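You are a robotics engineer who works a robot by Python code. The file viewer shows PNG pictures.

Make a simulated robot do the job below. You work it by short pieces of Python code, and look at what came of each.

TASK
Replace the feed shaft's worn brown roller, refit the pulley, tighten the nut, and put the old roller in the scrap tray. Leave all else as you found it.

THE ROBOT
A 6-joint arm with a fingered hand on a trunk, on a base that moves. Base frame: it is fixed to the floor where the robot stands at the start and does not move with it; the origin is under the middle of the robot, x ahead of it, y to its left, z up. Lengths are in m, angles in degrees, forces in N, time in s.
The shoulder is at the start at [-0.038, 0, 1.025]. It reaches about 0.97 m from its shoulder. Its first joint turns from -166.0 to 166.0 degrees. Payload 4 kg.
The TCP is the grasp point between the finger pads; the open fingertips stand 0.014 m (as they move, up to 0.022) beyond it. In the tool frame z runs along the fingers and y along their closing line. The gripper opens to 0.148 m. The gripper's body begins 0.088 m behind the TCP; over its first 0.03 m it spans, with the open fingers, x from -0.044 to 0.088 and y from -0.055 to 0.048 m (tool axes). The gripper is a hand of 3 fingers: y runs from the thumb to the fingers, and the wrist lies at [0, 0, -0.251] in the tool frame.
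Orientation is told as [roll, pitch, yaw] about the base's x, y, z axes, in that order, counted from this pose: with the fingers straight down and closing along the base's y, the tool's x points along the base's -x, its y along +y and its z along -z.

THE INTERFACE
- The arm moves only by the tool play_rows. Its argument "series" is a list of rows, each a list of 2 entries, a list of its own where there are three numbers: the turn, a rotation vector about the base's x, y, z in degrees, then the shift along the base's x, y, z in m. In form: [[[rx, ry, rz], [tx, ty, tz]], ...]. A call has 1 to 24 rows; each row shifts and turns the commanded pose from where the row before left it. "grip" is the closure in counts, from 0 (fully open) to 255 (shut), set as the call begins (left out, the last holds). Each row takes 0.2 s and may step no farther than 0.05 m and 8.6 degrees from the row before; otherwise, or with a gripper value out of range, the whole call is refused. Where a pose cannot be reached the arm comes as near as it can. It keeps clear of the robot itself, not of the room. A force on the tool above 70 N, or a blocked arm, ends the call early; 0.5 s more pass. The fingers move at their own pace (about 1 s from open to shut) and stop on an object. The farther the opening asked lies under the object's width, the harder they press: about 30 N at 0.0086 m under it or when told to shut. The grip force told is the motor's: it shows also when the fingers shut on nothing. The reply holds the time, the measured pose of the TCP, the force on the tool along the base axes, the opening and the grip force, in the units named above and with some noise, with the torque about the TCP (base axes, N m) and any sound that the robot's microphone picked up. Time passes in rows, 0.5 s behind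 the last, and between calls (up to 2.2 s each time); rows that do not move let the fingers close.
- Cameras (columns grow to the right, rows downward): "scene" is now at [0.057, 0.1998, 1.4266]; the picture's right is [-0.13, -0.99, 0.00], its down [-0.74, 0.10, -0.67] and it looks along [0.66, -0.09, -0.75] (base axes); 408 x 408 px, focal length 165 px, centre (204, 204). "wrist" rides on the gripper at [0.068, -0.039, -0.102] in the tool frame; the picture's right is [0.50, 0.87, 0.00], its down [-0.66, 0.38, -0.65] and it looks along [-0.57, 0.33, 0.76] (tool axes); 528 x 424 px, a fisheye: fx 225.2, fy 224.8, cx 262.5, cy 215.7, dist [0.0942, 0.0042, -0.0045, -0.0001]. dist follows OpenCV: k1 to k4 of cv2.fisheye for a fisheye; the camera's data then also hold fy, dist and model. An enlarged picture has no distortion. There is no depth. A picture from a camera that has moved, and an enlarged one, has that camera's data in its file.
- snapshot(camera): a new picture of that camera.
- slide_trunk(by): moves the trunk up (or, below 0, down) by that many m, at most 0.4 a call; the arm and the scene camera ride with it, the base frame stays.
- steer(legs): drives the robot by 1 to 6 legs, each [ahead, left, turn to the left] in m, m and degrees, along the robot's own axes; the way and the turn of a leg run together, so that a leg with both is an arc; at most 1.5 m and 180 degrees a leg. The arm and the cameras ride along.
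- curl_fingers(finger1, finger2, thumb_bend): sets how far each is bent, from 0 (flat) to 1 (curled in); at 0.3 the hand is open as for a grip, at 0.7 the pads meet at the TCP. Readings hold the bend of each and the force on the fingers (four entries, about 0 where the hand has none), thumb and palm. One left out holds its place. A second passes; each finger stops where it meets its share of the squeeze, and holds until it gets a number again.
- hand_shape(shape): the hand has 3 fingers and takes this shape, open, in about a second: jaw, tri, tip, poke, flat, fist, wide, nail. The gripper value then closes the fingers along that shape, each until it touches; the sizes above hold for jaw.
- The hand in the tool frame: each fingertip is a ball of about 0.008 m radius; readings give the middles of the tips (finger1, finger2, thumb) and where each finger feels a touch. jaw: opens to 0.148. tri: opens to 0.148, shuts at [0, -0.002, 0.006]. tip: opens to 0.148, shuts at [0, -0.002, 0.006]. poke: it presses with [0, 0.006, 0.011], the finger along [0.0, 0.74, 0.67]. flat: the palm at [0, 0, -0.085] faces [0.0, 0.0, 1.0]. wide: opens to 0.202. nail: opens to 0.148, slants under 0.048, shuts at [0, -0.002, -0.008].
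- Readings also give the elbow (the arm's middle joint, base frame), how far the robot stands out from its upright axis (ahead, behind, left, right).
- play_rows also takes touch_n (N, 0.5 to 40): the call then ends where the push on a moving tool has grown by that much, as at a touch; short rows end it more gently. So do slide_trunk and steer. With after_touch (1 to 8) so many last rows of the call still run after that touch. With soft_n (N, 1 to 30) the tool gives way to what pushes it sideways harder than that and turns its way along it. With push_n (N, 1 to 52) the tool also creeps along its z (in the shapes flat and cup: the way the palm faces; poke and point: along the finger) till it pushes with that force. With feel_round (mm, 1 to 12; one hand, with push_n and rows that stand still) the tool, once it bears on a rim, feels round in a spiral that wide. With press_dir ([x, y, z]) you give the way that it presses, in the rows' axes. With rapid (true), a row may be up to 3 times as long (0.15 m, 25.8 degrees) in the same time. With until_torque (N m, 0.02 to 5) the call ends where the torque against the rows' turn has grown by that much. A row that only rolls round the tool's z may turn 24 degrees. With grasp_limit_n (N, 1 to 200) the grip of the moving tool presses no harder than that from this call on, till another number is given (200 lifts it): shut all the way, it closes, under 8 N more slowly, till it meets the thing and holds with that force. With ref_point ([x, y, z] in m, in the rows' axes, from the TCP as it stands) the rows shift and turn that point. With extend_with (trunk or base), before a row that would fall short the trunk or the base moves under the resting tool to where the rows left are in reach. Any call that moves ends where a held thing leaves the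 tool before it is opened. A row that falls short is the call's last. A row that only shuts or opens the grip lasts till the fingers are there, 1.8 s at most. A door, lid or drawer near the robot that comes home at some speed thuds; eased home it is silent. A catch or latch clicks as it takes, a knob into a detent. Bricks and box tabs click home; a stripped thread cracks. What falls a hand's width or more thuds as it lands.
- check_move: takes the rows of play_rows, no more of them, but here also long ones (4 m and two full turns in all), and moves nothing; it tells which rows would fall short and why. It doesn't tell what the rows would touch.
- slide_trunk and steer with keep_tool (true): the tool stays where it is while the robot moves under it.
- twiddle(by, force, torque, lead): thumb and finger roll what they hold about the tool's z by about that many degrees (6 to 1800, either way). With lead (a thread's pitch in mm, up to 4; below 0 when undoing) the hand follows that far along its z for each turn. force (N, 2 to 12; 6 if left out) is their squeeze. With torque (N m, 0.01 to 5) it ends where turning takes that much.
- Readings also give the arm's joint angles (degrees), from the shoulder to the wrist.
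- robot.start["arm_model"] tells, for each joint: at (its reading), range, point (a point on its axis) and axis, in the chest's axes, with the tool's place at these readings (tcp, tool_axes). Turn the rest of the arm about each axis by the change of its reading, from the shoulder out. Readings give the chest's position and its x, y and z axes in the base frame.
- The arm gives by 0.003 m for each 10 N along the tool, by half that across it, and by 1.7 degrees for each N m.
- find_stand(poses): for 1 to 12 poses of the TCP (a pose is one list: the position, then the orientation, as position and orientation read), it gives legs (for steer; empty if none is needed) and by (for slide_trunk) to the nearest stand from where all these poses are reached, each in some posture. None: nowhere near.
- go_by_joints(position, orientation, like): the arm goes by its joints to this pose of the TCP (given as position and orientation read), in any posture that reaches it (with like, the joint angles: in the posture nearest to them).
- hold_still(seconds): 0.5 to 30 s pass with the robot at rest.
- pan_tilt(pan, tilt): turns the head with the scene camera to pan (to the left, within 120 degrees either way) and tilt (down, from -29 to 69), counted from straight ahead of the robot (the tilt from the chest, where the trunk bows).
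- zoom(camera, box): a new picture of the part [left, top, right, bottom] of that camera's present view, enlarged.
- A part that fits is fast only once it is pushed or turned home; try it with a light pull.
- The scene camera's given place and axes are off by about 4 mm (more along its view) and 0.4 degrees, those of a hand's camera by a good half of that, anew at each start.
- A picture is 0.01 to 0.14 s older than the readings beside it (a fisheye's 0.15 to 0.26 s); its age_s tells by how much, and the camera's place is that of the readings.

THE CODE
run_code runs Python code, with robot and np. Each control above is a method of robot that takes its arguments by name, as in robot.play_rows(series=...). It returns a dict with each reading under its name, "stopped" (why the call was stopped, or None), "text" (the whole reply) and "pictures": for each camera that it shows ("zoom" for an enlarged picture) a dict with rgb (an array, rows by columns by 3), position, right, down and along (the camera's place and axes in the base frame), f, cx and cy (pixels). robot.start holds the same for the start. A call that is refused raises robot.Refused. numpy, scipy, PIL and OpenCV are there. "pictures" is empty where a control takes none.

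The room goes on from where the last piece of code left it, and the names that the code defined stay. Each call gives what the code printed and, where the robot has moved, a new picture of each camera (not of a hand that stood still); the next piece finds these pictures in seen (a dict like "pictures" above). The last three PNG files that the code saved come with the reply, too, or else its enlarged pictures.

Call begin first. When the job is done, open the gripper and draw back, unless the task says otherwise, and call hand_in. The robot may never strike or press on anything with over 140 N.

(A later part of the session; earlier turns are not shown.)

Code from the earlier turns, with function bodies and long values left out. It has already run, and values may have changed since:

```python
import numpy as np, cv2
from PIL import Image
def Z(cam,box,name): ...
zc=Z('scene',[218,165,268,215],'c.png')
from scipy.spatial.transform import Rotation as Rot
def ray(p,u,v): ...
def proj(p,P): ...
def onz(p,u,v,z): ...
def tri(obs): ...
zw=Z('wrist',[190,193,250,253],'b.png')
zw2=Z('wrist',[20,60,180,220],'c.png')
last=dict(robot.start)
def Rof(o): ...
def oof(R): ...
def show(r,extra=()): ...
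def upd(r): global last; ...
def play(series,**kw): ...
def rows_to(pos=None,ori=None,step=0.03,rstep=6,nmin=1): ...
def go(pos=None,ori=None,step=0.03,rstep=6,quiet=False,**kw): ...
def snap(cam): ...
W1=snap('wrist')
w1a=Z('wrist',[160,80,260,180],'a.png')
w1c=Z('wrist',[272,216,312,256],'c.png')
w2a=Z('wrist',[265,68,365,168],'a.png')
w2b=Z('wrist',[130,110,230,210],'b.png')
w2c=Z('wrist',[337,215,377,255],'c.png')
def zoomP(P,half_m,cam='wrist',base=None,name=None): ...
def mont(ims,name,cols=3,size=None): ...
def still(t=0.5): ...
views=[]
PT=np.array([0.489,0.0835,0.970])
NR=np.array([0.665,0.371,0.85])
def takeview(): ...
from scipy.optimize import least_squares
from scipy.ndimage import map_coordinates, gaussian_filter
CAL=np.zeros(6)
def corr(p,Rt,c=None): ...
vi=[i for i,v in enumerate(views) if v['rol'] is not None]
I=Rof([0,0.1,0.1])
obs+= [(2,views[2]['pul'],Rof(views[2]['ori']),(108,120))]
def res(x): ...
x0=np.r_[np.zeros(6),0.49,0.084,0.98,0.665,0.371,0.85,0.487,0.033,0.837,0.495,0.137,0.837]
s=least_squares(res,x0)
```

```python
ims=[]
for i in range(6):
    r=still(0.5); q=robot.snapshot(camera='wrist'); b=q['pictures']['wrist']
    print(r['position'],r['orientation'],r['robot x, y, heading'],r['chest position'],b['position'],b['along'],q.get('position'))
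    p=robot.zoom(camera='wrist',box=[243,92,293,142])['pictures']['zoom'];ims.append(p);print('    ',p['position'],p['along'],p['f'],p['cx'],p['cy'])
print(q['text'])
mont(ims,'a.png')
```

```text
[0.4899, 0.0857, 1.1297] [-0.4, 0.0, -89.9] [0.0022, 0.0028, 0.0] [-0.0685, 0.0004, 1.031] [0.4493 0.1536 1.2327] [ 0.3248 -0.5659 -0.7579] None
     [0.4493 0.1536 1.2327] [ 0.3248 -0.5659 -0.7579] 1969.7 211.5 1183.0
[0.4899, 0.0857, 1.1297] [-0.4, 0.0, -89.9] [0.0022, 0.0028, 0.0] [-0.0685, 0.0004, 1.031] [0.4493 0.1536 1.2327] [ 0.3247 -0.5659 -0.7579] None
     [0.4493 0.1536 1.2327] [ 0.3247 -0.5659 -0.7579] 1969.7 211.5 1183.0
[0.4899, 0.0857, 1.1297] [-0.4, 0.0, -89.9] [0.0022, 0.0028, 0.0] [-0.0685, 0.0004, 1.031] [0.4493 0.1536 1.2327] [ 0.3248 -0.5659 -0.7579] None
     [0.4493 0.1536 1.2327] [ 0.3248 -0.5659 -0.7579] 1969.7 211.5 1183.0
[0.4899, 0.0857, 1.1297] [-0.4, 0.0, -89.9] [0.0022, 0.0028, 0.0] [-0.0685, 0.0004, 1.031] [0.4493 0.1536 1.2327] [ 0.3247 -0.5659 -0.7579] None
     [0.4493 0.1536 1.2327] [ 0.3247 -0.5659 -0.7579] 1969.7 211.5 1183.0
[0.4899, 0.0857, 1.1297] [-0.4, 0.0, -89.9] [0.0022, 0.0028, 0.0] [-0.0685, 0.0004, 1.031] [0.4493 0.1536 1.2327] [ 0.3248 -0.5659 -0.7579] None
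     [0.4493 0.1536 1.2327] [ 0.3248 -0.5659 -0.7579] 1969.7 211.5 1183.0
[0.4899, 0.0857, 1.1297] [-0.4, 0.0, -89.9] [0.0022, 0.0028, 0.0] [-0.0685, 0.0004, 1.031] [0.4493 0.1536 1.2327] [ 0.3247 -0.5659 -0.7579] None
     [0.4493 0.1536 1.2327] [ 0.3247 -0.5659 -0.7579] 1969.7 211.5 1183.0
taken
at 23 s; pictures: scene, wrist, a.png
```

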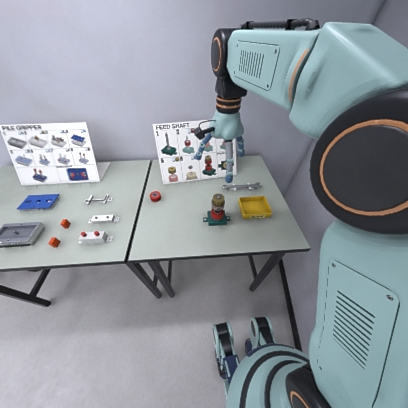

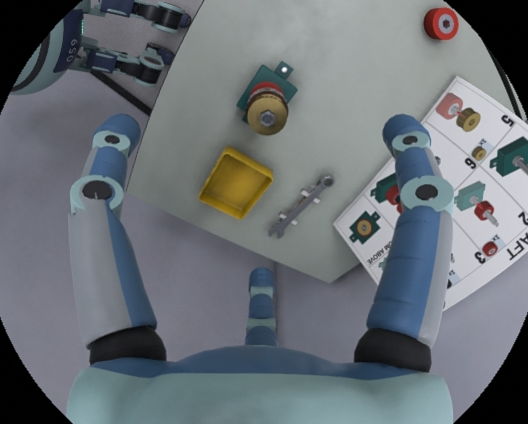

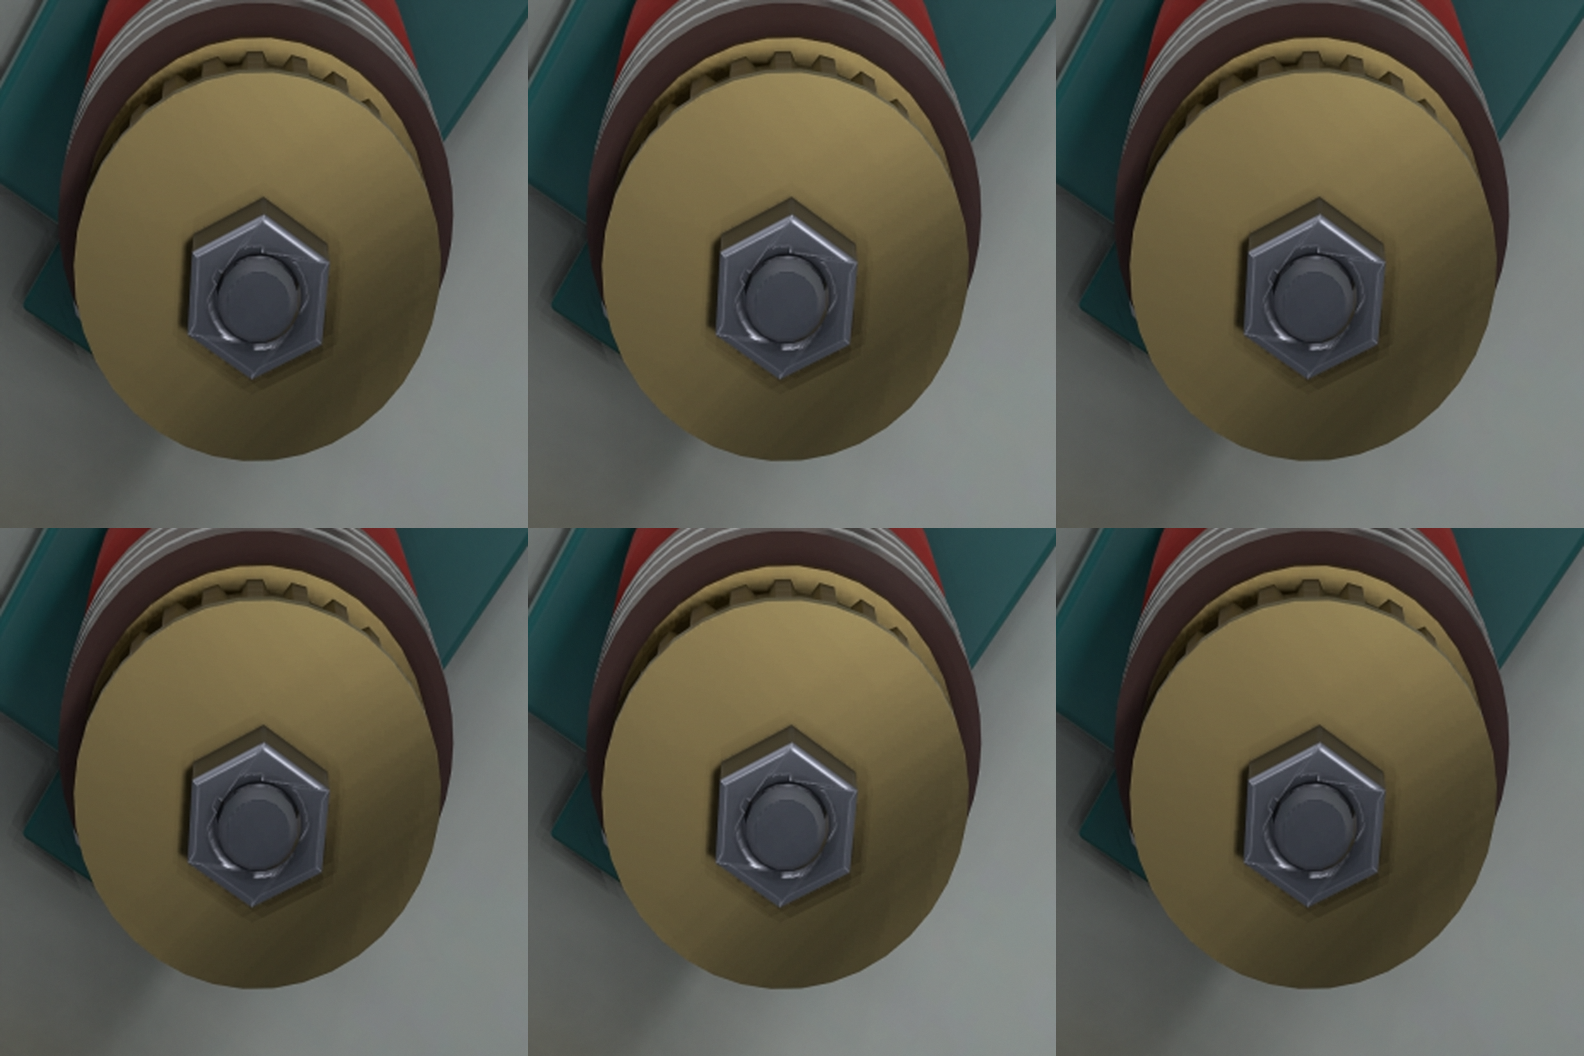

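```python
CP=np.array([0.068,-0.0394,-0.1023])
Rc=np.mean([np.c_[Rof(v['ori']).T@v['full']['right'],Rof(v['ori']).T@v['full']['down'],Rof(v['ori']).T@v['full']['along']] for v in views],0)
u_,_,vt_=np.linalg.svd(Rc);Rc=u_@vt_;print(Rc)
def fromtool(p,pos,ori):
    Rt=Rof(ori);q=dict(p);q['position']=np.array(pos)+Rt@CP;M=Rt@Rc
    q['right'],q['down'],q['along']=M[:,0],M[:,1],M[:,2];return q
V0=dict(pos=[0.304,0.2995,1.1909],ori=[-0.1,0.1,0.1]);V1=dict(pos=[0.4202,0.1392,1.1209],ori=[0,0.2,0.1]);V2=dict(pos=[0.5203,0.0221,1.0984],ori=[0,0.2,0.1])
raw=[(0,views[i]['pul'],views[i],uv) for i,uv in enumerate([(280,323),(238,317),(316,278),(286,251),(250,232),(301,263)])]
raw+=[(1,views[i]['rol'],views[i],uv) for i,uv in zip(vi,[(262,255),(275,250),(250,263),(111,389)])]
raw+=[(1,zw,V0,(263,296)),(1,w1c,V1,(265,303)),(1,w2c,V2,(273,299)),(0,w2a,V2,(295,401)),(0,w1a,V1,(209,405)),(2,w2a,V2,(84,151)),(2,w1a,V1,(171,156)),(2,views[2]['pul'],views[2],(108,120)),(2,views[4]['pul'],views[4],(440,111)),(3,w1a,V1,(422,314)),(3,zw2,V0,(399,425)),(3,views[0]['pul'],views[0],(456,177))]
for mode in 'AB':
    obs=[(j,p if mode=='A' else fromtool(p,v['pos'],v['ori']),Rof(v['ori']),uv) for j,p,v,uv in raw]
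    s=least_squares(res,x0)
    print(mode,s.cost,s.x[:3],np.degrees(s.x[3:6]),s.x[6:].reshape(-1,3))
    for (j,p,Rt,uv),e in zip(obs,s.fun[:-6].reshape(-1,3)):
        print(j,e*(0.0002+0.0012*np.linalg.norm(s.x[6+3*j:9+3*j]-p['position']))*1000)
```

```text
[[ 0.5012 -0.6549 -0.5656]
 [ 0.8653  0.3784  0.3287]
 [-0.0012 -0.6541  0.7564]]
A 86.606465510515 [-0.0043  0.0019  0.0003] [ 0.1311  0.1963 -0.6352] [[0.4931 0.0883 0.979 ]
 [0.6619 0.3734 0.8486]
 [0.4916 0.0362 0.8312]
 [0.4999 0.1429 0.8192]]
0 [-0.0504 -0.3967 -0.1139]
0 [ 0.4772 -0.4293 -0.179 ]
0 [ 0.186  -1.6148  0.3717]
0 [ 0.8864  0.5274 -0.1947]
0 [-0.6689 -0.1901  0.2678]
0 [ 0.0526  0.5316 -0.1205]
1 [-0.1365  0.0963 -0.0026]
1 [ 1.8093 -0.44    0.5047]
1 [-0.4297 -0.8279 -1.0234]
1 [-0.1337  1.1825  0.6125]
1 [ 0.0026 -3.3238 -0.8425]
1 [-1.8183  3.4198  0.9478]
1 [ 0.6449 -0.5585 -0.2424]
0 [-1.0402  0.5225  0.0642]
0 [-0.1579  2.1327 -0.2209]
2 [ 0.2895 -0.0269  0.0242]
2 [-0.2275  1.9243 -0.408 ]
2 [-0.2758 -1.7156  0.3924]
2 [ 0.1935  0.3058 -0.1206]
3 [-1.3068  3.9577 -0.1052]
3 [ 0.4527 -2.2229  0.8012]
3 [ 0.7653 -1.8368 -0.3697]
B 58.67104819692115 [-0.004   0.0023  0.0013] [ 0.2268  0.1276 -0.5106] [[0.4938 0.0881 0.9783]
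 [0.6619 0.3713 0.8488]
 [0.4918 0.0365 0.8341]
 [0.4998 0.1418 0.8211]]
0 [ 0.5246 -0.0403  0.1931]
0 [ 0.7249 -0.0376  0.0079]
0 [ 0.2756 -0.4608  0.192 ]
0 [ 0.7225 -0.2257  0.1104]
0 [-0.2641 -0.0156  0.0944]
0 [-0.6671 -0.107  -0.0825]
1 [ 0.6459 -0.2925  0.1875]
1 [ 1.3801 -0.7298 -0.0818]
1 [-0.8119 -0.0994 -0.7146]
1 [-1.1039  0.8606 -0.1081]
1 [ 0.3558 -2.4364 -0.274 ]
1 [-0.9703  2.6644  1.1045]
1 [ 0.778  -0.3547  0.0621]
0 [-1.2836 -0.0253 -0.2345]
0 [-0.9039  1.3781 -0.5994]
2 [-0.0425  0.0355  0.0009]
2 [-0.7657  1.3472 -0.5009]
2 [ 0.533  -0.8978  0.3443]
2 [ 0.0752 -0.1361  0.0222]
3 [-2.0062  3.1801 -0.4359]
3 [ 0.8968 -1.8286  0.9518]
3 [ 1.0686 -1.4638 -0.1919]
at 23 s; pictures: none, as the robot has not moved
```

```python
def yawby(a,step=20):
    n=int(np.ceil(abs(a)/step)); return play([[[0,0,a/n],[0,0,0]]]*n)
PT=np.array([0.4935,0.088,0.969])
sets=[]
for z in (1.12,1.015):
    go([0.4935,0.088,z],[0,0,-180 if z>1.1 else 60],rstep=8) if z<1.1 else go([0.4935,0.088,z],[0,0,-179],rstep=8)
    S=[]
    for k in range(5):
        if k: yawby(60 if z>1.1 else -60)
        S.append(takeview()); print(S[-1]['pos'],S[-1]['ori'],last['joint angles'],S[-1]['full']['position']-S[-1]['pos']-Rof(S[-1]['ori'])@CP)
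    sets.append(S)
mont([v['pul'] for v in sets[0]],'a.png')
mont([v['pul'] for v in sets[1]],'b.png')
```

```text
{'clock': 26.1, 'position': [0.4937, 0.0879, 1.1193], 'orientation': [0.4, 0.1, -178.9], 'wrist_force': [0.1, -0.2, -0.1], 'torque': [0.01, 0.01, -0.01], 'opening': 0.1481, 'grip_force': 0.1, 'stopped': None}
[0.4934 0.0878 1.1191] [   0.4    0.  -178.7] [-11.1, 14.1, 0.0, 68.0, -2.4, 87.3, 99.7] [-0.0015  0.0005  0.0014]
[0.4932 0.0892 1.1203] [   0.4    0.  -119.1] [-11.2, 13.9, 0.0, 68.3, -2.3, 86.9, 40.1] [-0.0013  0.0005  0.0003]
[0.4939 0.0872 1.1208] [  0.4  -0.4 -59.2] [-11.0, 13.7, 0.0, 68.5, -2.3, 86.6, -19.9] [-0.002   0.0011 -0.0004]
[0.4926 0.0877 1.1215] [ 0.5 -0.3  1. ] [-10.7, 13.9, 0.0, 68.2, -1.5, 87.0, -80.5] [ 0.0006 -0.0006  0.0001]
[0.4926 0.0877 1.1211] [ 0.6 -0.4 60.8] [-10.6, 14.4, 0.0, 67.4, -1.4, 87.8, -140.4] [ 0.0009 -0.0002  0.0002]
{'clock': 34.4, 'position': [0.4952, 0.0875, 1.0163], 'orientation': [0.0, 0.0, 60.4], 'wrist_force': [0.0, 0.5, -0.2], 'torque': [0.03, 0.0, 0.01], 'opening': 0.1481, 'grip_force': 0.0, 'stopped': None}
[0.4953 0.0873 1.0166] [-0.1  0.  60.4] [-10.3, 15.9, 0.0, 82.4, -2.1, 71.2, -139.5] [-0.0008 -0.0003  0.    ]
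[0.4946 0.0875 1.0161] [-0.3  0.3  0.3] [-10.5, 16.1, 0.0, 82.2, -2.3, 71.5, -79.3] [-0.0005  0.0005 -0.0006]
[0.4946 0.0873 1.0142] [ -0.4   0.2 -59.8] [-10.4, 16.0, 0.0, 82.4, -2.0, 71.3, -19.4] [-0.0008 -0.      0.0002]
[0.4925 0.0889 1.0151] [  -0.4    0.1 -119.8] [-10.5, 15.9, 0.0, 82.7, -1.7, 71.1, 40.6] [ 0.0014 -0.0006  0.    ]
[0.4943 0.088  1.0157] [  -0.3   -0.1 -179.5] [-10.3, 15.6, 0.0, 83.0, -1.6, 70.7, 100.1] [-0.0009  0.0005  0.0011]
at 42 s; pictures: scene, wrist, a.png, b.png
```

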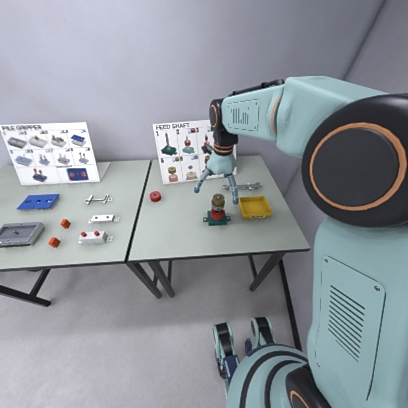

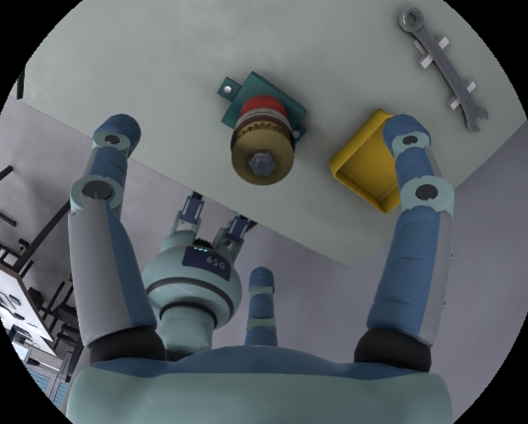

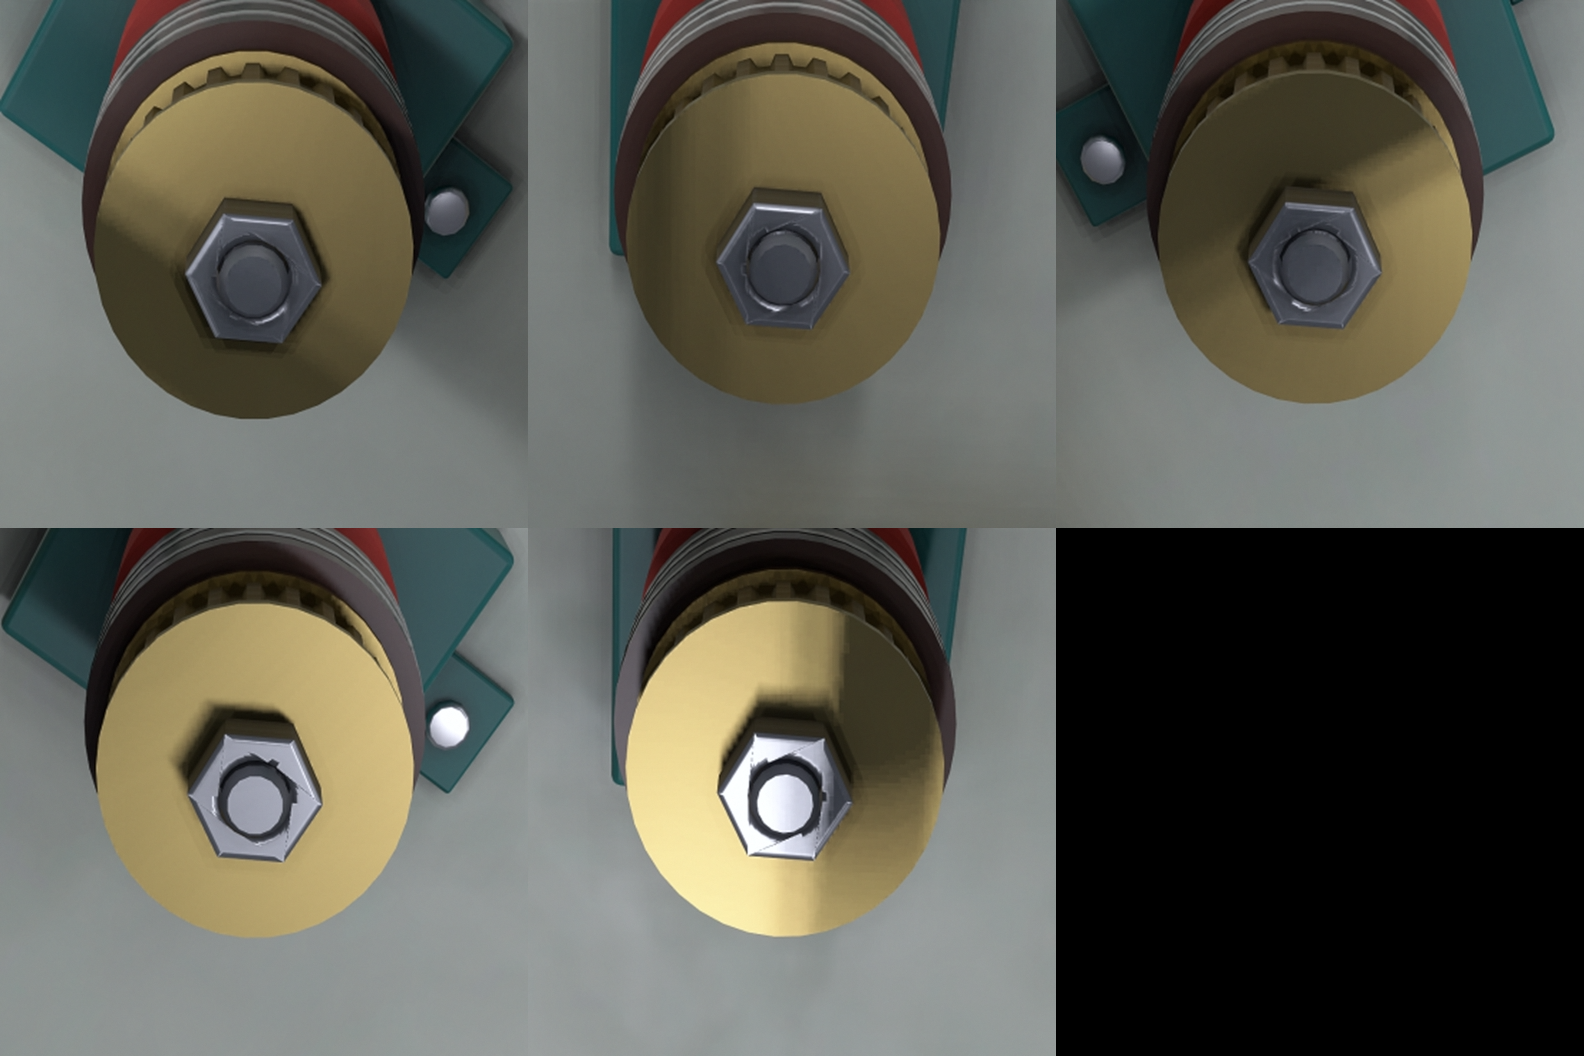

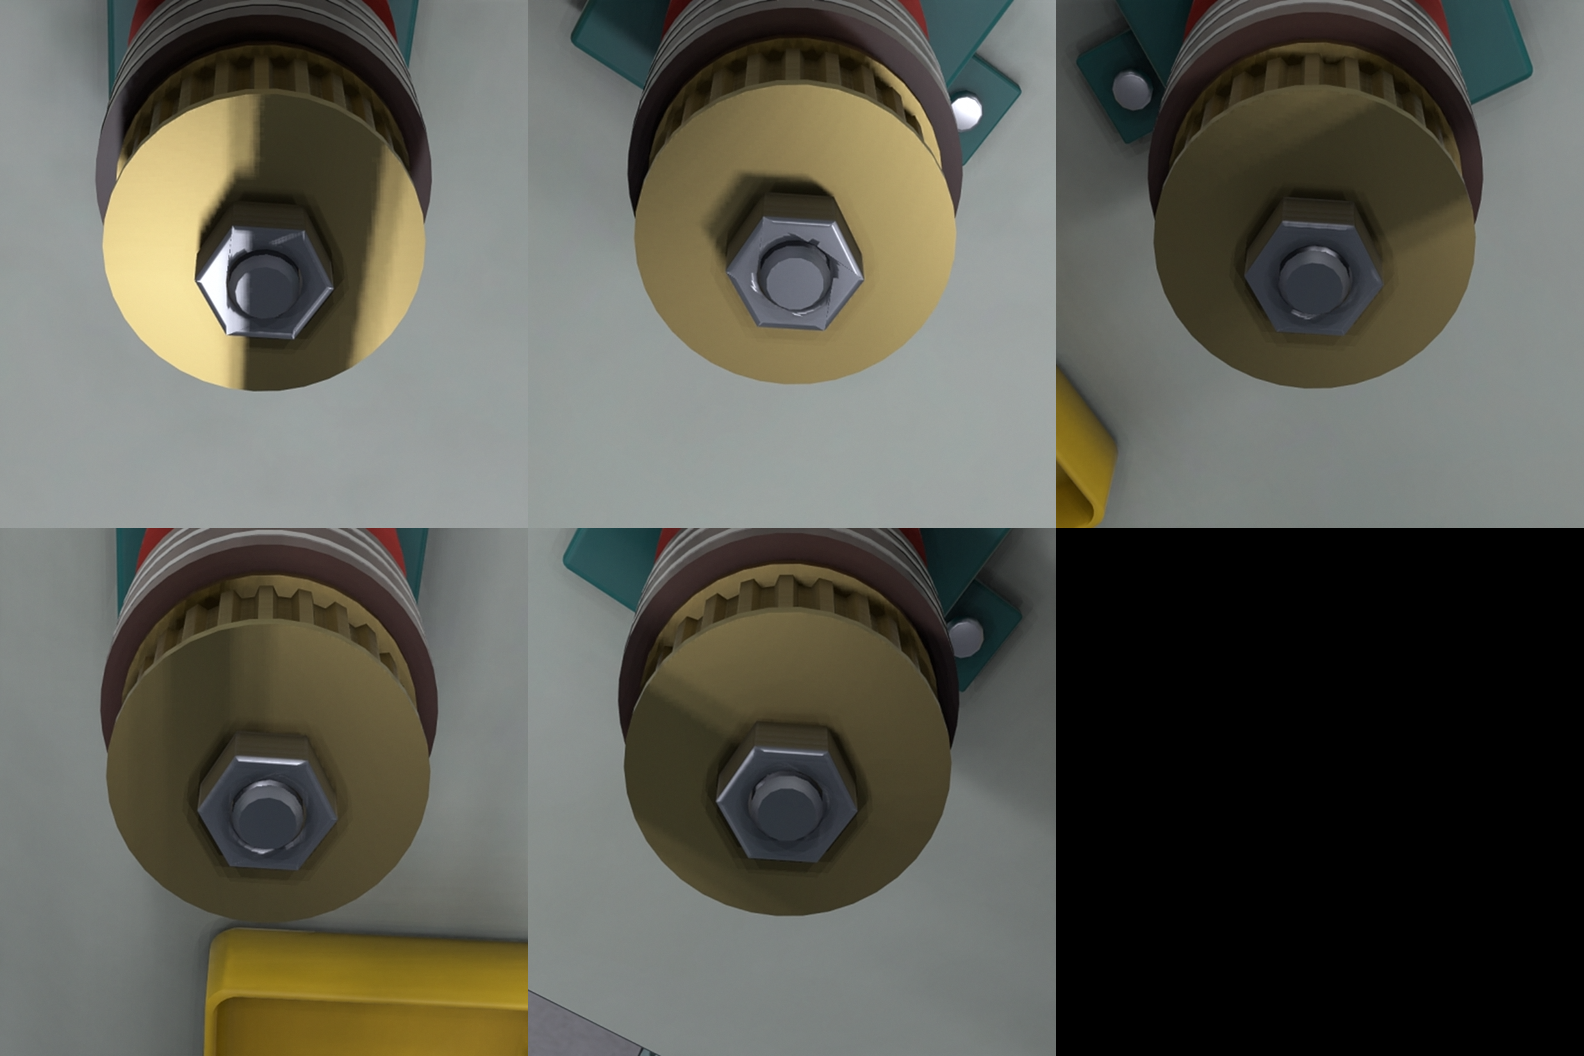

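```python
def projN(p,Ps):
    q=np.asarray(Ps,float)-p['position']
    x,y,z=q@p['right'],q@p['down'],q@p['along']
    return np.c_[p['cx']+p['f']*x/z,p['cy']+p['f']*y/z]
def raysN(p,uv):
    uv=np.asarray(uv,float)
    return ((uv[:,0:1]-p['cx'])/p['f'])*p['right']+((uv[:,1:2]-p['cy'])/p['f'])*p['down']+p['along']
def onzN(p,uv,z):
    d=raysN(p,uv);return p['position']+d*((z-p['position'][2])/d[:,2:3])
def circ(C,r,n=72,a0=0,a1=360):
    a=np.radians(np.linspace(a0,a1,n,endpoint=False));return np.array(C)+r*np.c_[np.cos(a),np.sin(a),0*a]
def edgefit(p,uv,w=6,minG=3):
    im=np.stack([gaussian_filter(p['rgb'][:,:,c].astype(float),1.0) for c in range(3)],-1)
    t=np.roll(uv,-1,0)-np.roll(uv,1,0);n=np.c_[t[:,1],-t[:,0]];n/=np.linalg.norm(n,axis=1)[:,None]
    s=np.arange(-w,w+0.01,0.25);out=[]
    for a,b in zip(uv,n):
        pts=a+s[:,None]*b
        if pts.min()<1 or pts[:,0].max()>im.shape[1]-2 or pts[:,1].max()>im.shape[0]-2: continue
        pr=np.stack([map_coordinates(im[:,:,c],[pts[:,1],pts[:,0]],order=1) for c in range(3)],-1)
        g=np.linalg.norm(np.gradient(pr,0.25,axis=0),axis=1);g=gaussian_filter(g,2);k=np.argmax(g)
        if g[k]>minG and 0<k<len(s)-1: out.append(pts[k]+0.5)
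    return np.array(out)
# hand-read boxes (left,right,top,bottom) of the pulley's top face
bx=[(126,436,132,433),(84,397,121,426),(158,476,85,397),(126,447,49,367),(86,414,28,355),(141,459,66,402),
    (94,413,83,419),(99,412,74,404),(103,417,73,403),(97,413,75,410),(99,416,73,408),
    (103,425,94,391),(107,428,84,384),(98,420,89,388),(107,430,94,393),(96,423,83,388)]
ims=[]
for v,b in zip(views,bx):
    a=np.linspace(0,2*np.pi,90,endpoint=False)
    uv=np.c_[(b[0]+b[1])/2+(b[1]-b[0])/2*np.cos(a),(b[2]+b[3])/2+(b[3]-b[2])/2*np.sin(a)]
    v['e']=edgefit(v['pul'],uv,w=3)
    im=v['pul']['rgb'].copy()
    for e in v['e']: cv2.circle(im,(int(e[0]),int(e[1])),1,(255,0,0),-1)
    ims.append(im)
mont(ims,'a.png',cols=4,size=400)
for mode in 'AB':
    ps=[(v['pul'] if mode=='A' else fromtool(v['pul'],v['pos'],v['ori'])) for v in views]
    def rs(x,per=False):
        out=[]
        for p,v in zip(ps,views):
            P=onzN(corr(p,Rof(v['ori']),x[:6]),v['e'],x[8]); out.append((np.linalg.norm(P[:,:2]-x[6:8],axis=1)-x[9])/0.003)
        return np.r_[np.concatenate(out),x[:3]/0.003,x[3:6]/0.005]
    s=least_squares(rs,np.r_[np.zeros(6),PT,0.022],x_scale=0.001)
    print(mode,s.cost,s.x[:3],np.degrees(s.x[3:6]),s.x[6:])
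    for p,v in zip(ps,views):
        q=corr(p,Rof(v['ori']),s.x[:6])
        t=least_squares(lambda y:np.linalg.norm(onzN(q,v['e'],y[2])[:,:2]-y[:2],axis=1)-s.x[9],s.x[6:9],loss='soft_l1',f_scale=1e-4,x_scale=1e-3)
        print('  ',(t.x-s.x[6:9])*1000,np.std(t.fun)*1000)
```

```text
A 24.631692619902562 [-0.0028  0.0004  0.0004] [-0.3149  0.2231  0.0319] [0.4932 0.0883 0.9659 0.0234]
   [ 0.7587  0.8941 -1.7338] 0.06917808417643681
   [-0.4839 -0.0136  0.098 ] 0.0973938183885382
   [ 0.2983  1.5091 -0.1749] 0.09251995502329488
   [-0.8447 -0.5844 -0.7454] 0.07751258010319205
   [ 0.5945  0.3409 -0.1643] 0.06677507948080763
   [ 0.1403 -0.3861  0.5888] 0.06531593874409046
   [-0.7364 -0.0617  1.0401] 0.04704066033030575
   [0.1723 0.4107 0.0102] 0.08401733166794222
   [-0.1905  0.3559 -0.1646] 0.10388569140056324
   [ 0.4356 -0.4706  0.0237] 0.048877125696173626
   [ 0.4894 -0.6754  0.2532] 0.07284093588538235
   [0.1538 0.113  0.2995] 0.057579073817139885
   [-0.2886  0.042  -0.642 ] 0.0658818606281356
   [ 0.2582 -0.9197 -0.9604] 0.0885731456081523
   [ 0.6503 -1.1655  0.0021] 0.09809097006541119
   [0.5157 0.6202 0.4819] 0.08201617893917344
B 16.29350719076416 [-0.0014  0.0018 -0.0003] [ 0.2705 -0.0851 -0.0335] [0.4937 0.0881 0.9655 0.0235]
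   [ 0.2285  0.2789 -1.4297] 0.056163394723461206
   [-0.3537 -0.3869 -0.0341] 0.1224372519959667
   [0.2205 0.3242 0.3327] 0.07294433196134087
   [-0.5431  0.3046 -0.5537] 0.06169716081562978
   [ 0.2827  0.1435 -0.1554] 0.07176752680106624
   [ 0.4232 -0.188  -0.2348] 0.05981688286946227
   [ 0.2587  0.0422 -0.4733] 0.048933990779674356
   [-0.2518  0.215  -0.3196] 0.0783514389972648
   [ 0.7516 -0.9652  0.1104] 0.10941313457506771
   [-0.4262 -0.0511 -0.1216] 0.038654061582853526
   [-0.3959  0.2511  0.2231] 0.08421131242748357
   [0.4807 0.5519 0.6599] 0.053139754116906586
   [-0.3701 -0.097   0.431 ] 0.054023400344567485
   [ 0.5583 -0.5017 -0.78  ] 0.0805995694012585
   [-0.8829 -0.2814  0.2194] 0.1157659940102504
   [ 0.8725 -0.3146  0.0867] 0.08749884829030308
at 42 s; pictures: a.png
```

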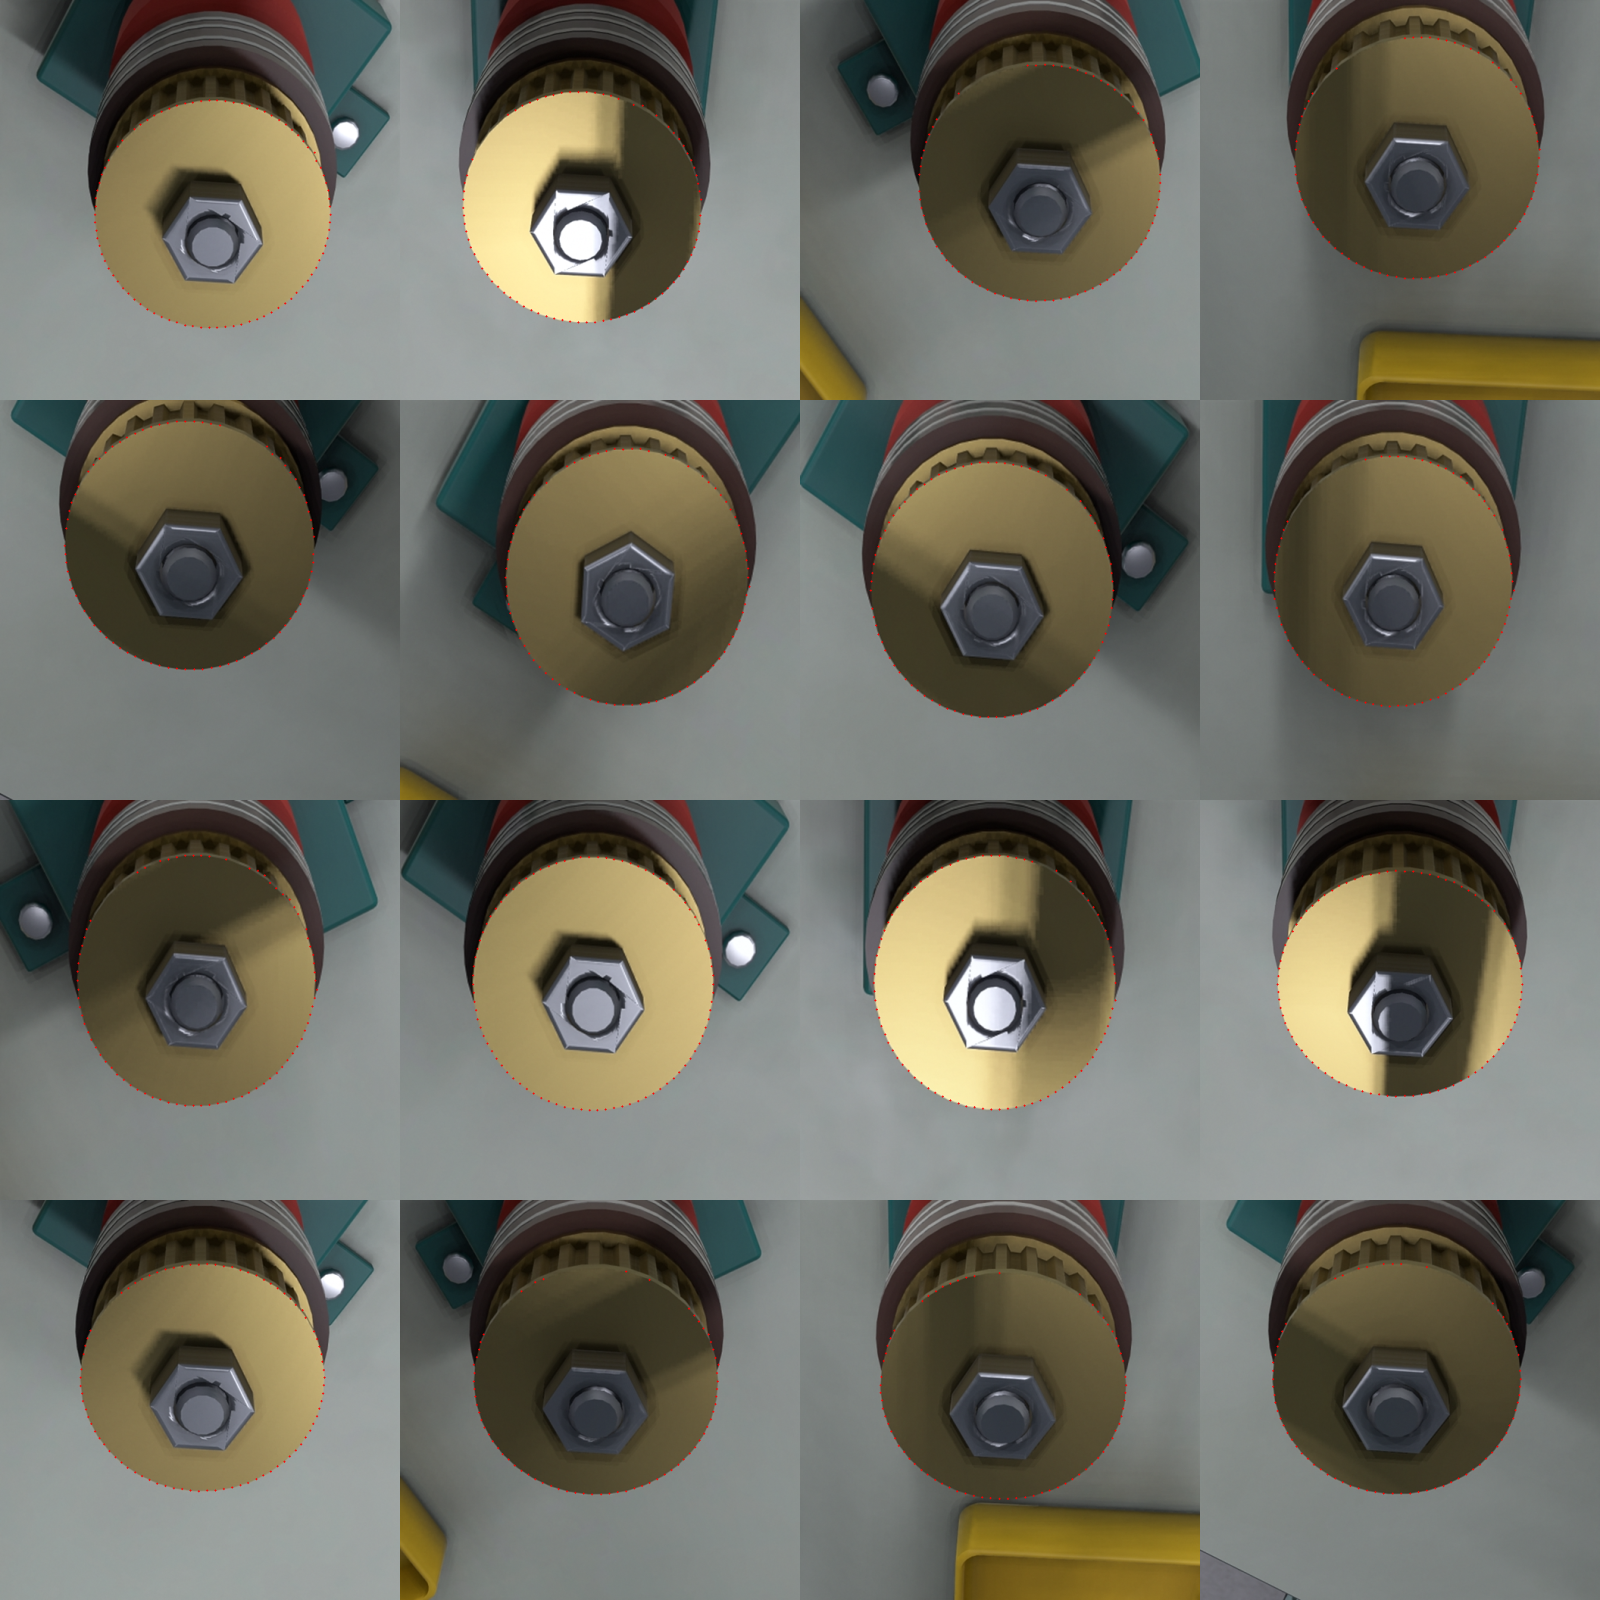

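```python
def avgcam(p,pos,ori):
    b=fromtool(p,pos,ori);q=dict(p);q['position']=0.4*p['position']+0.6*b['position']
    M=0.5*(np.c_[p['right'],p['down'],p['along']]+np.c_[b['right'],b['down'],b['along']]);u_,_,vt_=np.linalg.svd(M);M=u_@vt_
    q['right'],q['down'],q['along']=M.T;return q
ps=[avgcam(v['pul'],v['pos'],v['ori']) for v in views]
obs=[(j,avgcam(p,v['pos'],v['ori']),Rof(v['ori']),uv) for j,p,v,uv in raw]
ex=[(2,6,(447,211)),(2,8,(46,160)),(3,9,(449,198)),(3,12,(436,112)),(2,13,(75,90)),(2,15,(437,108))]
obs+=[(j,ps[i],Rof(views[i]['ori']),uv) for j,i,uv in ex]
def rall(x):
    a=rs(x[:10]);b=res(np.r_[x[:6],x[10:]])[:-6]*0.3
    return np.r_[a,b,(x[18]-x[21])/0.0003]
s=least_squares(rall,np.r_[np.zeros(6),PT,0.0235,x0[6:]],x_scale=0.001)
print(s.cost,s.x[:3],np.degrees(s.x[3:6]),s.x[6:10],s.x[10:].reshape(-1,3))
CAL=s.x[:6].copy();PT=s.x[6:9].copy();RP=s.x[9]
def cam(p,pos=None,ori=None):
    pos=last['position'] if pos is None else pos; ori=last['orientation'] if ori is None else ori
    return corr(avgcam(p,pos,ori),Rof(ori))
def hexfit(P):
    c=P.mean(0);d=P[:,:2]-c[:2];a=np.arctan2(d[:,1],d[:,0])
    return c,np.linalg.norm(d,axis=1).mean(),np.degrees(np.angle(np.exp(6j*a).sum())/6)%60
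q=cam(views[11]['pul'],views[11]['pos'],views[11]['ori'])
for z in (0.972,0.974): print(hexfit(onzN(q,[(232,225),(303,226),(334,287),(294,339),(226,336),(195,281)],z)))
q=cam(views[9]['pul'],views[9]['pos'],views[9]['ori'])
print(hexfit(onzN(q,[(225,207),(296,211),(322,276),(283,335),(218,328),(188,267)],0.974)))
def look(P,half,name=None,settle=0.5):
    if settle: still(settle)
    b=cam(snap('wrist')); p=zoomP(P,half,base=b,name=name)
    return None if p is None else cam(p)
go([0.4935,0.088,1.08],None)
go([0.62,-0.08,1.02],[0,0,-30],rstep=8)
wa=look([0.685,-0.085,0.84],0.13,'a.png')
```

```text
18.784088675459177 [-0.0024  0.0013  0.0001] [ 0.0637  0.0715 -0.186 ] [0.4935 0.0882 0.9661 0.0234] [[0.4936 0.0881 0.9765]
 [0.6633 0.371  0.85  ]
 [0.4912 0.0356 0.8286]
 [0.4965 0.1406 0.8285]]
(array([0.4938, 0.0901, 0.972 ]), np.float64(0.010078040969405845), np.float64(57.73578066441985))
(array([0.4938, 0.089 , 0.974 ]), np.float64(0.009940857957937754), np.float64(57.73578066441993))
(array([0.4936, 0.0881, 0.974 ]), np.float64(0.009758571313609235), np.float64(56.819807813043))
{'clock': 42.6, 'position': [0.493, 0.0883, 1.0782], 'orientation': [-0.3, 0.0, -179.5], 'wrist_force': [-0.3, -0.8, -0.1], 'torque': [0.04, 0.0, -0.02], 'opening': 0.1481, 'grip_force': 0.0, 'stopped': None}
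{'clock': 46.8, 'position': [0.6188, -0.0798, 1.0218], 'orientation': [0.3, 0.0, -30.1], 'wrist_force': [-0.4, 0.4, 0.2], 'torque': [-0.02, -0.02, 0.01], 'opening': 0.1481, 'grip_force': 0.0, 'stopped': None}
at 47 s; pictures: scene, wrist, a.png
```

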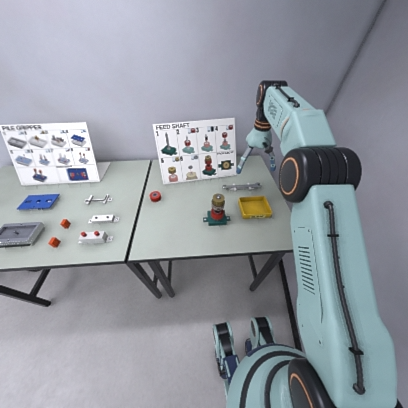

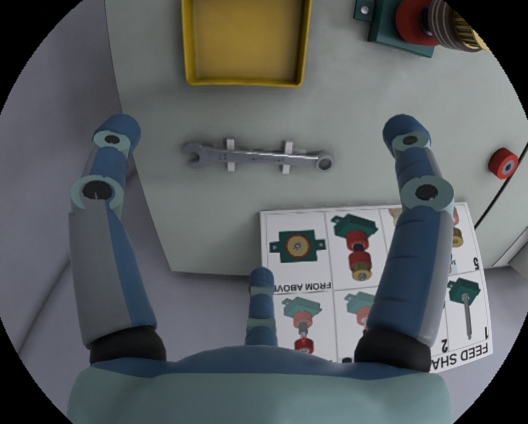

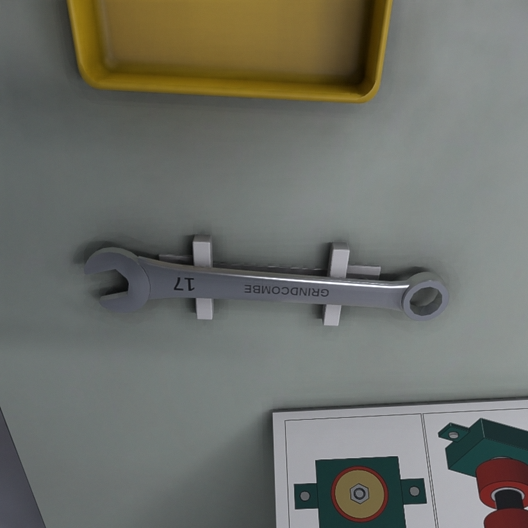

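```python
wa_ring=look([0.685,0.008,0.84],0.03)
go([0.66,-0.08,0.95],[0,0,-60],rstep=8)
wb=look([0.685,-0.085,0.84],0.06)
wb_ring=look([0.685,0.008,0.84],0.025); wb_open=look([0.68,-0.17,0.84],0.03)
go([0.67,-0.08,0.93],[0,0,-90],rstep=8)
wc=look([0.685,-0.085,0.84],0.06)
wc_ring=look([0.685,0.008,0.84],0.025); wc_open=look([0.68,-0.17,0.84],0.03)
print([x is None for x in (wa_ring,wb_ring,wc_ring,wb,wc,wb_open,wc_open)])
mont([wa_ring,wb_ring,wc_ring],'a.png');mont([wb,wc,wb_open,wc_open],'b.png',cols=2)
```

```text
{'clock': 49.2, 'position': [0.6555, -0.0822, 0.9584], 'orientation': [-0.4, 0.3, -55.9], 'wrist_force': [-0.5, -0.4, -0.3], 'torque': [0.04, -0.02, 0.0], 'opening': 0.1481, 'grip_force': 0.0, 'stopped': None}
{'clock': 51.9, 'position': [0.6639, -0.079, 0.9351], 'orientation': [0.1, -0.1, -83.3], 'wrist_force': [0.1, 0.5, -0.5], 'torque': [-0.01, 0.0, -0.02], 'opening': 0.1481, 'grip_force': 0.1, 'stopped': None}
[False, False, False, False, False, False, False]
at 53 s; pictures: scene, wrist, a.png, b.png
```

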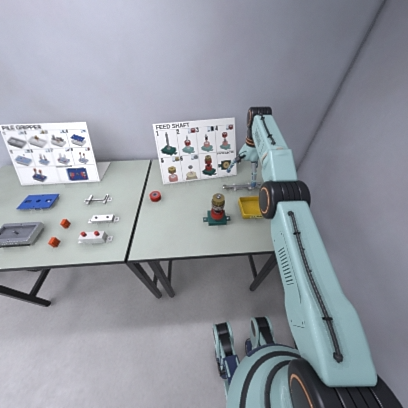

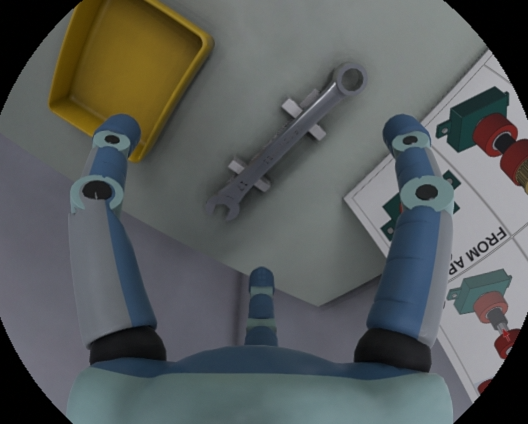

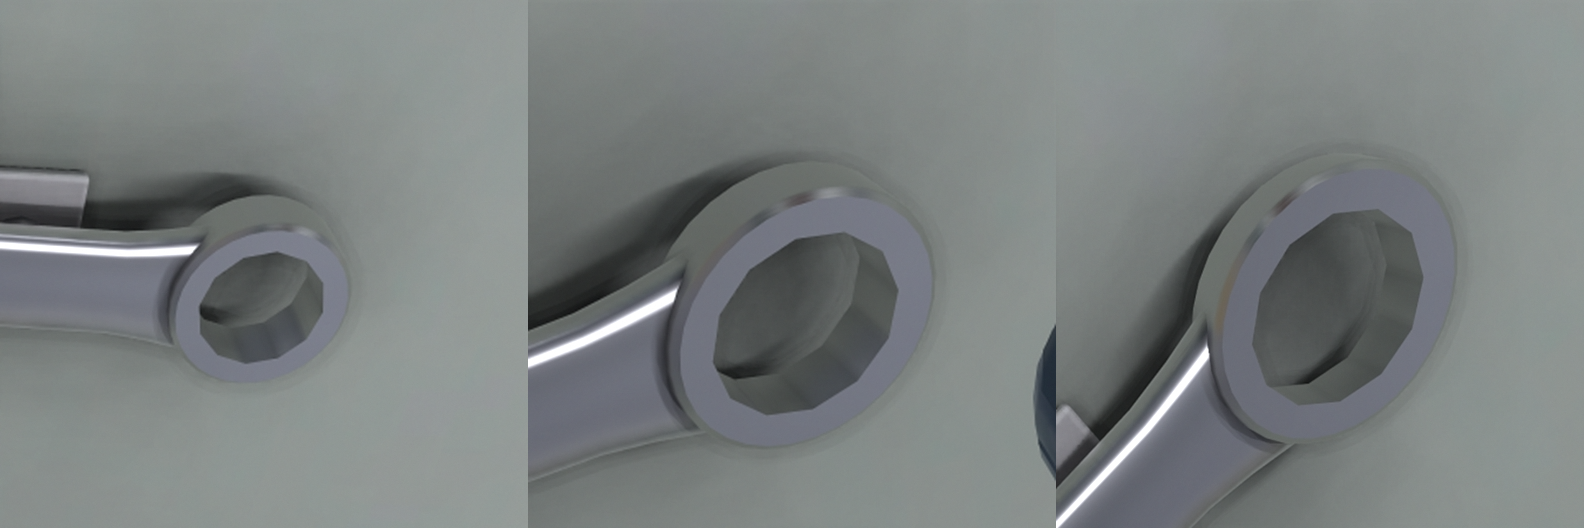

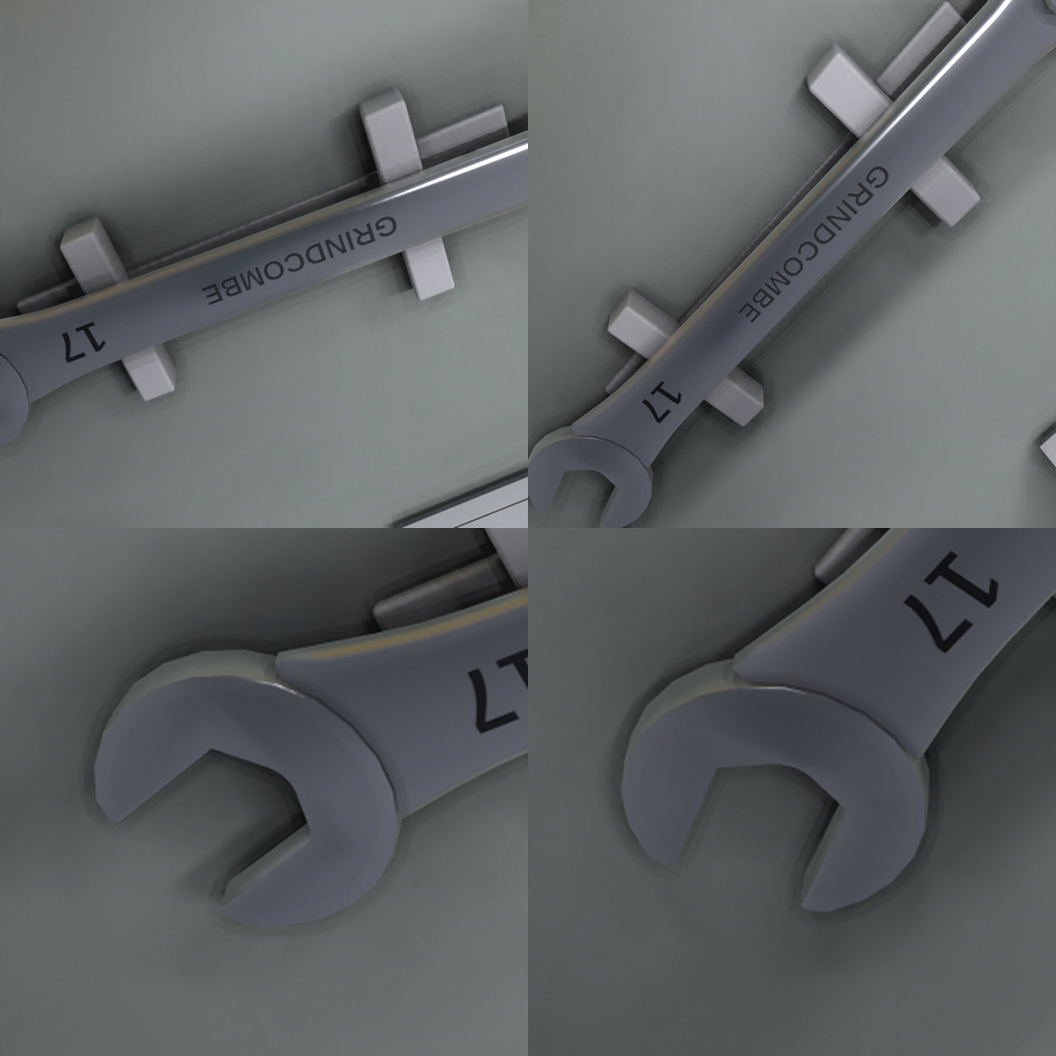

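```python
print(last['text'])
print('ring',tri([(wa_ring,262,307),(wb_ring,278,324),(wc_ring,281,307)]))
print('jaw root',tri([(wb_open,212,221),(wc_open,187,240)]),tri([(wb_open,311,308),(wc_open,310,277)]))
print('7',tri([(wb_open,478,203),(wc_open,420,125)]))
print('G',tri([(wb,390,226),(wc,350,177),(wa,325,293)]))
print('E',tri([(wb,211,293),(wc,222,314),(wa,248,289)]))
print('blk',tri([(wb,421,300),(wc,421,226),(wa,325,325)]),tri([(wb,146,401),(wc,217,427),(wa,198,319)]))
r12=np.array([(282,214),(323,209),(354,235),(367,279),(358,329),(327,374),(285,402),(240,405),(208,376),(197,331),(205,277),(240,236)])
P=onzN(wc_ring,r12,0.845);c=P.mean(0);print(c,np.linalg.norm(P-c,axis=1),np.degrees(np.arctan2(*(P-c)[:,[1,0]].T))%30)
```

```text
clock: 53.4
position: [0.664, -0.0792, 0.9349]
orientation: [0.2, -0.1, -83.0]
wrist_force: [0.3, -0.1, -0.5]
mean force: [0.22, -0.3, -0.26]
torque: [-0.04, -0.02, -0.02]
opening: 0.1481
grip_force: 0.2
shape: jaw
bend: [0.3, 0.3, 0.3]
finger forces: [0.0, 0.0, 0.1, 0.0, 0.0, 0.0]
fingertips: [[0.0714, 0.0416, 0.0065], [-0.071, 0.0406, 0.0062], [0.0, -0.0828, 0.0061]]
joint angles: [6.8, 60.5, 0.0, 12.1, 1.3, 96.5, -13.5]
elbow: [0.3291, -0.0418, 1.1079]
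trunk travel left (down, up): [-0.175, 0.142]
robot x, y, heading: [0.0022, 0.0028, 0.0]
stands out: [0.725, 0.313, 0.344, 0.26]
chest position: [-0.0681, 0.0003, 1.0301]
chest axes: [[0.9822, 0.0, -0.1879], [0.0, 1.0, 0.0], [0.1879, 0.0, 0.9822]]
head pan, tilt: [-7.4, 48.3]
ring (array([0.6885, 0.0091, 0.8452]), [0.0002, 0.0002, 0.0003])
jaw root (array([ 0.6692, -0.1716,  0.8414]), [0.0, 0.0]) (array([ 0.6851, -0.1676,  0.8415]), [0.0004, 0.0004])
7 (array([ 0.6842, -0.142 ,  0.8368]), [0.0002, 0.0002])
G (array([ 0.6842, -0.0505,  0.8429]), [0.0003, 0.0002, 0.0004])
E (array([ 0.6818, -0.0963,  0.8419]), [0.0007, 0.0003, 0.0004])
blk (array([ 0.7072, -0.0493,  0.8401]), [0.0003, 0.0004, 0.0003]) (array([ 0.7054, -0.1288,  0.8355]), [0.0004, 0.0002, 0.0002])
[0.6885 0.0093 0.845 ] [0.0091 0.0094 0.0092 0.0095 0.0099 0.01   0.0101 0.0101 0.0097 0.0096
 0.0102 0.0096] [23.7824 25.5636 25.0544 23.9914 24.9592 25.5899 26.1156 24.9063 22.0875
 20.9868 20.5538 22.4227]
at 53 s; pictures: none, as the robot has not moved
```

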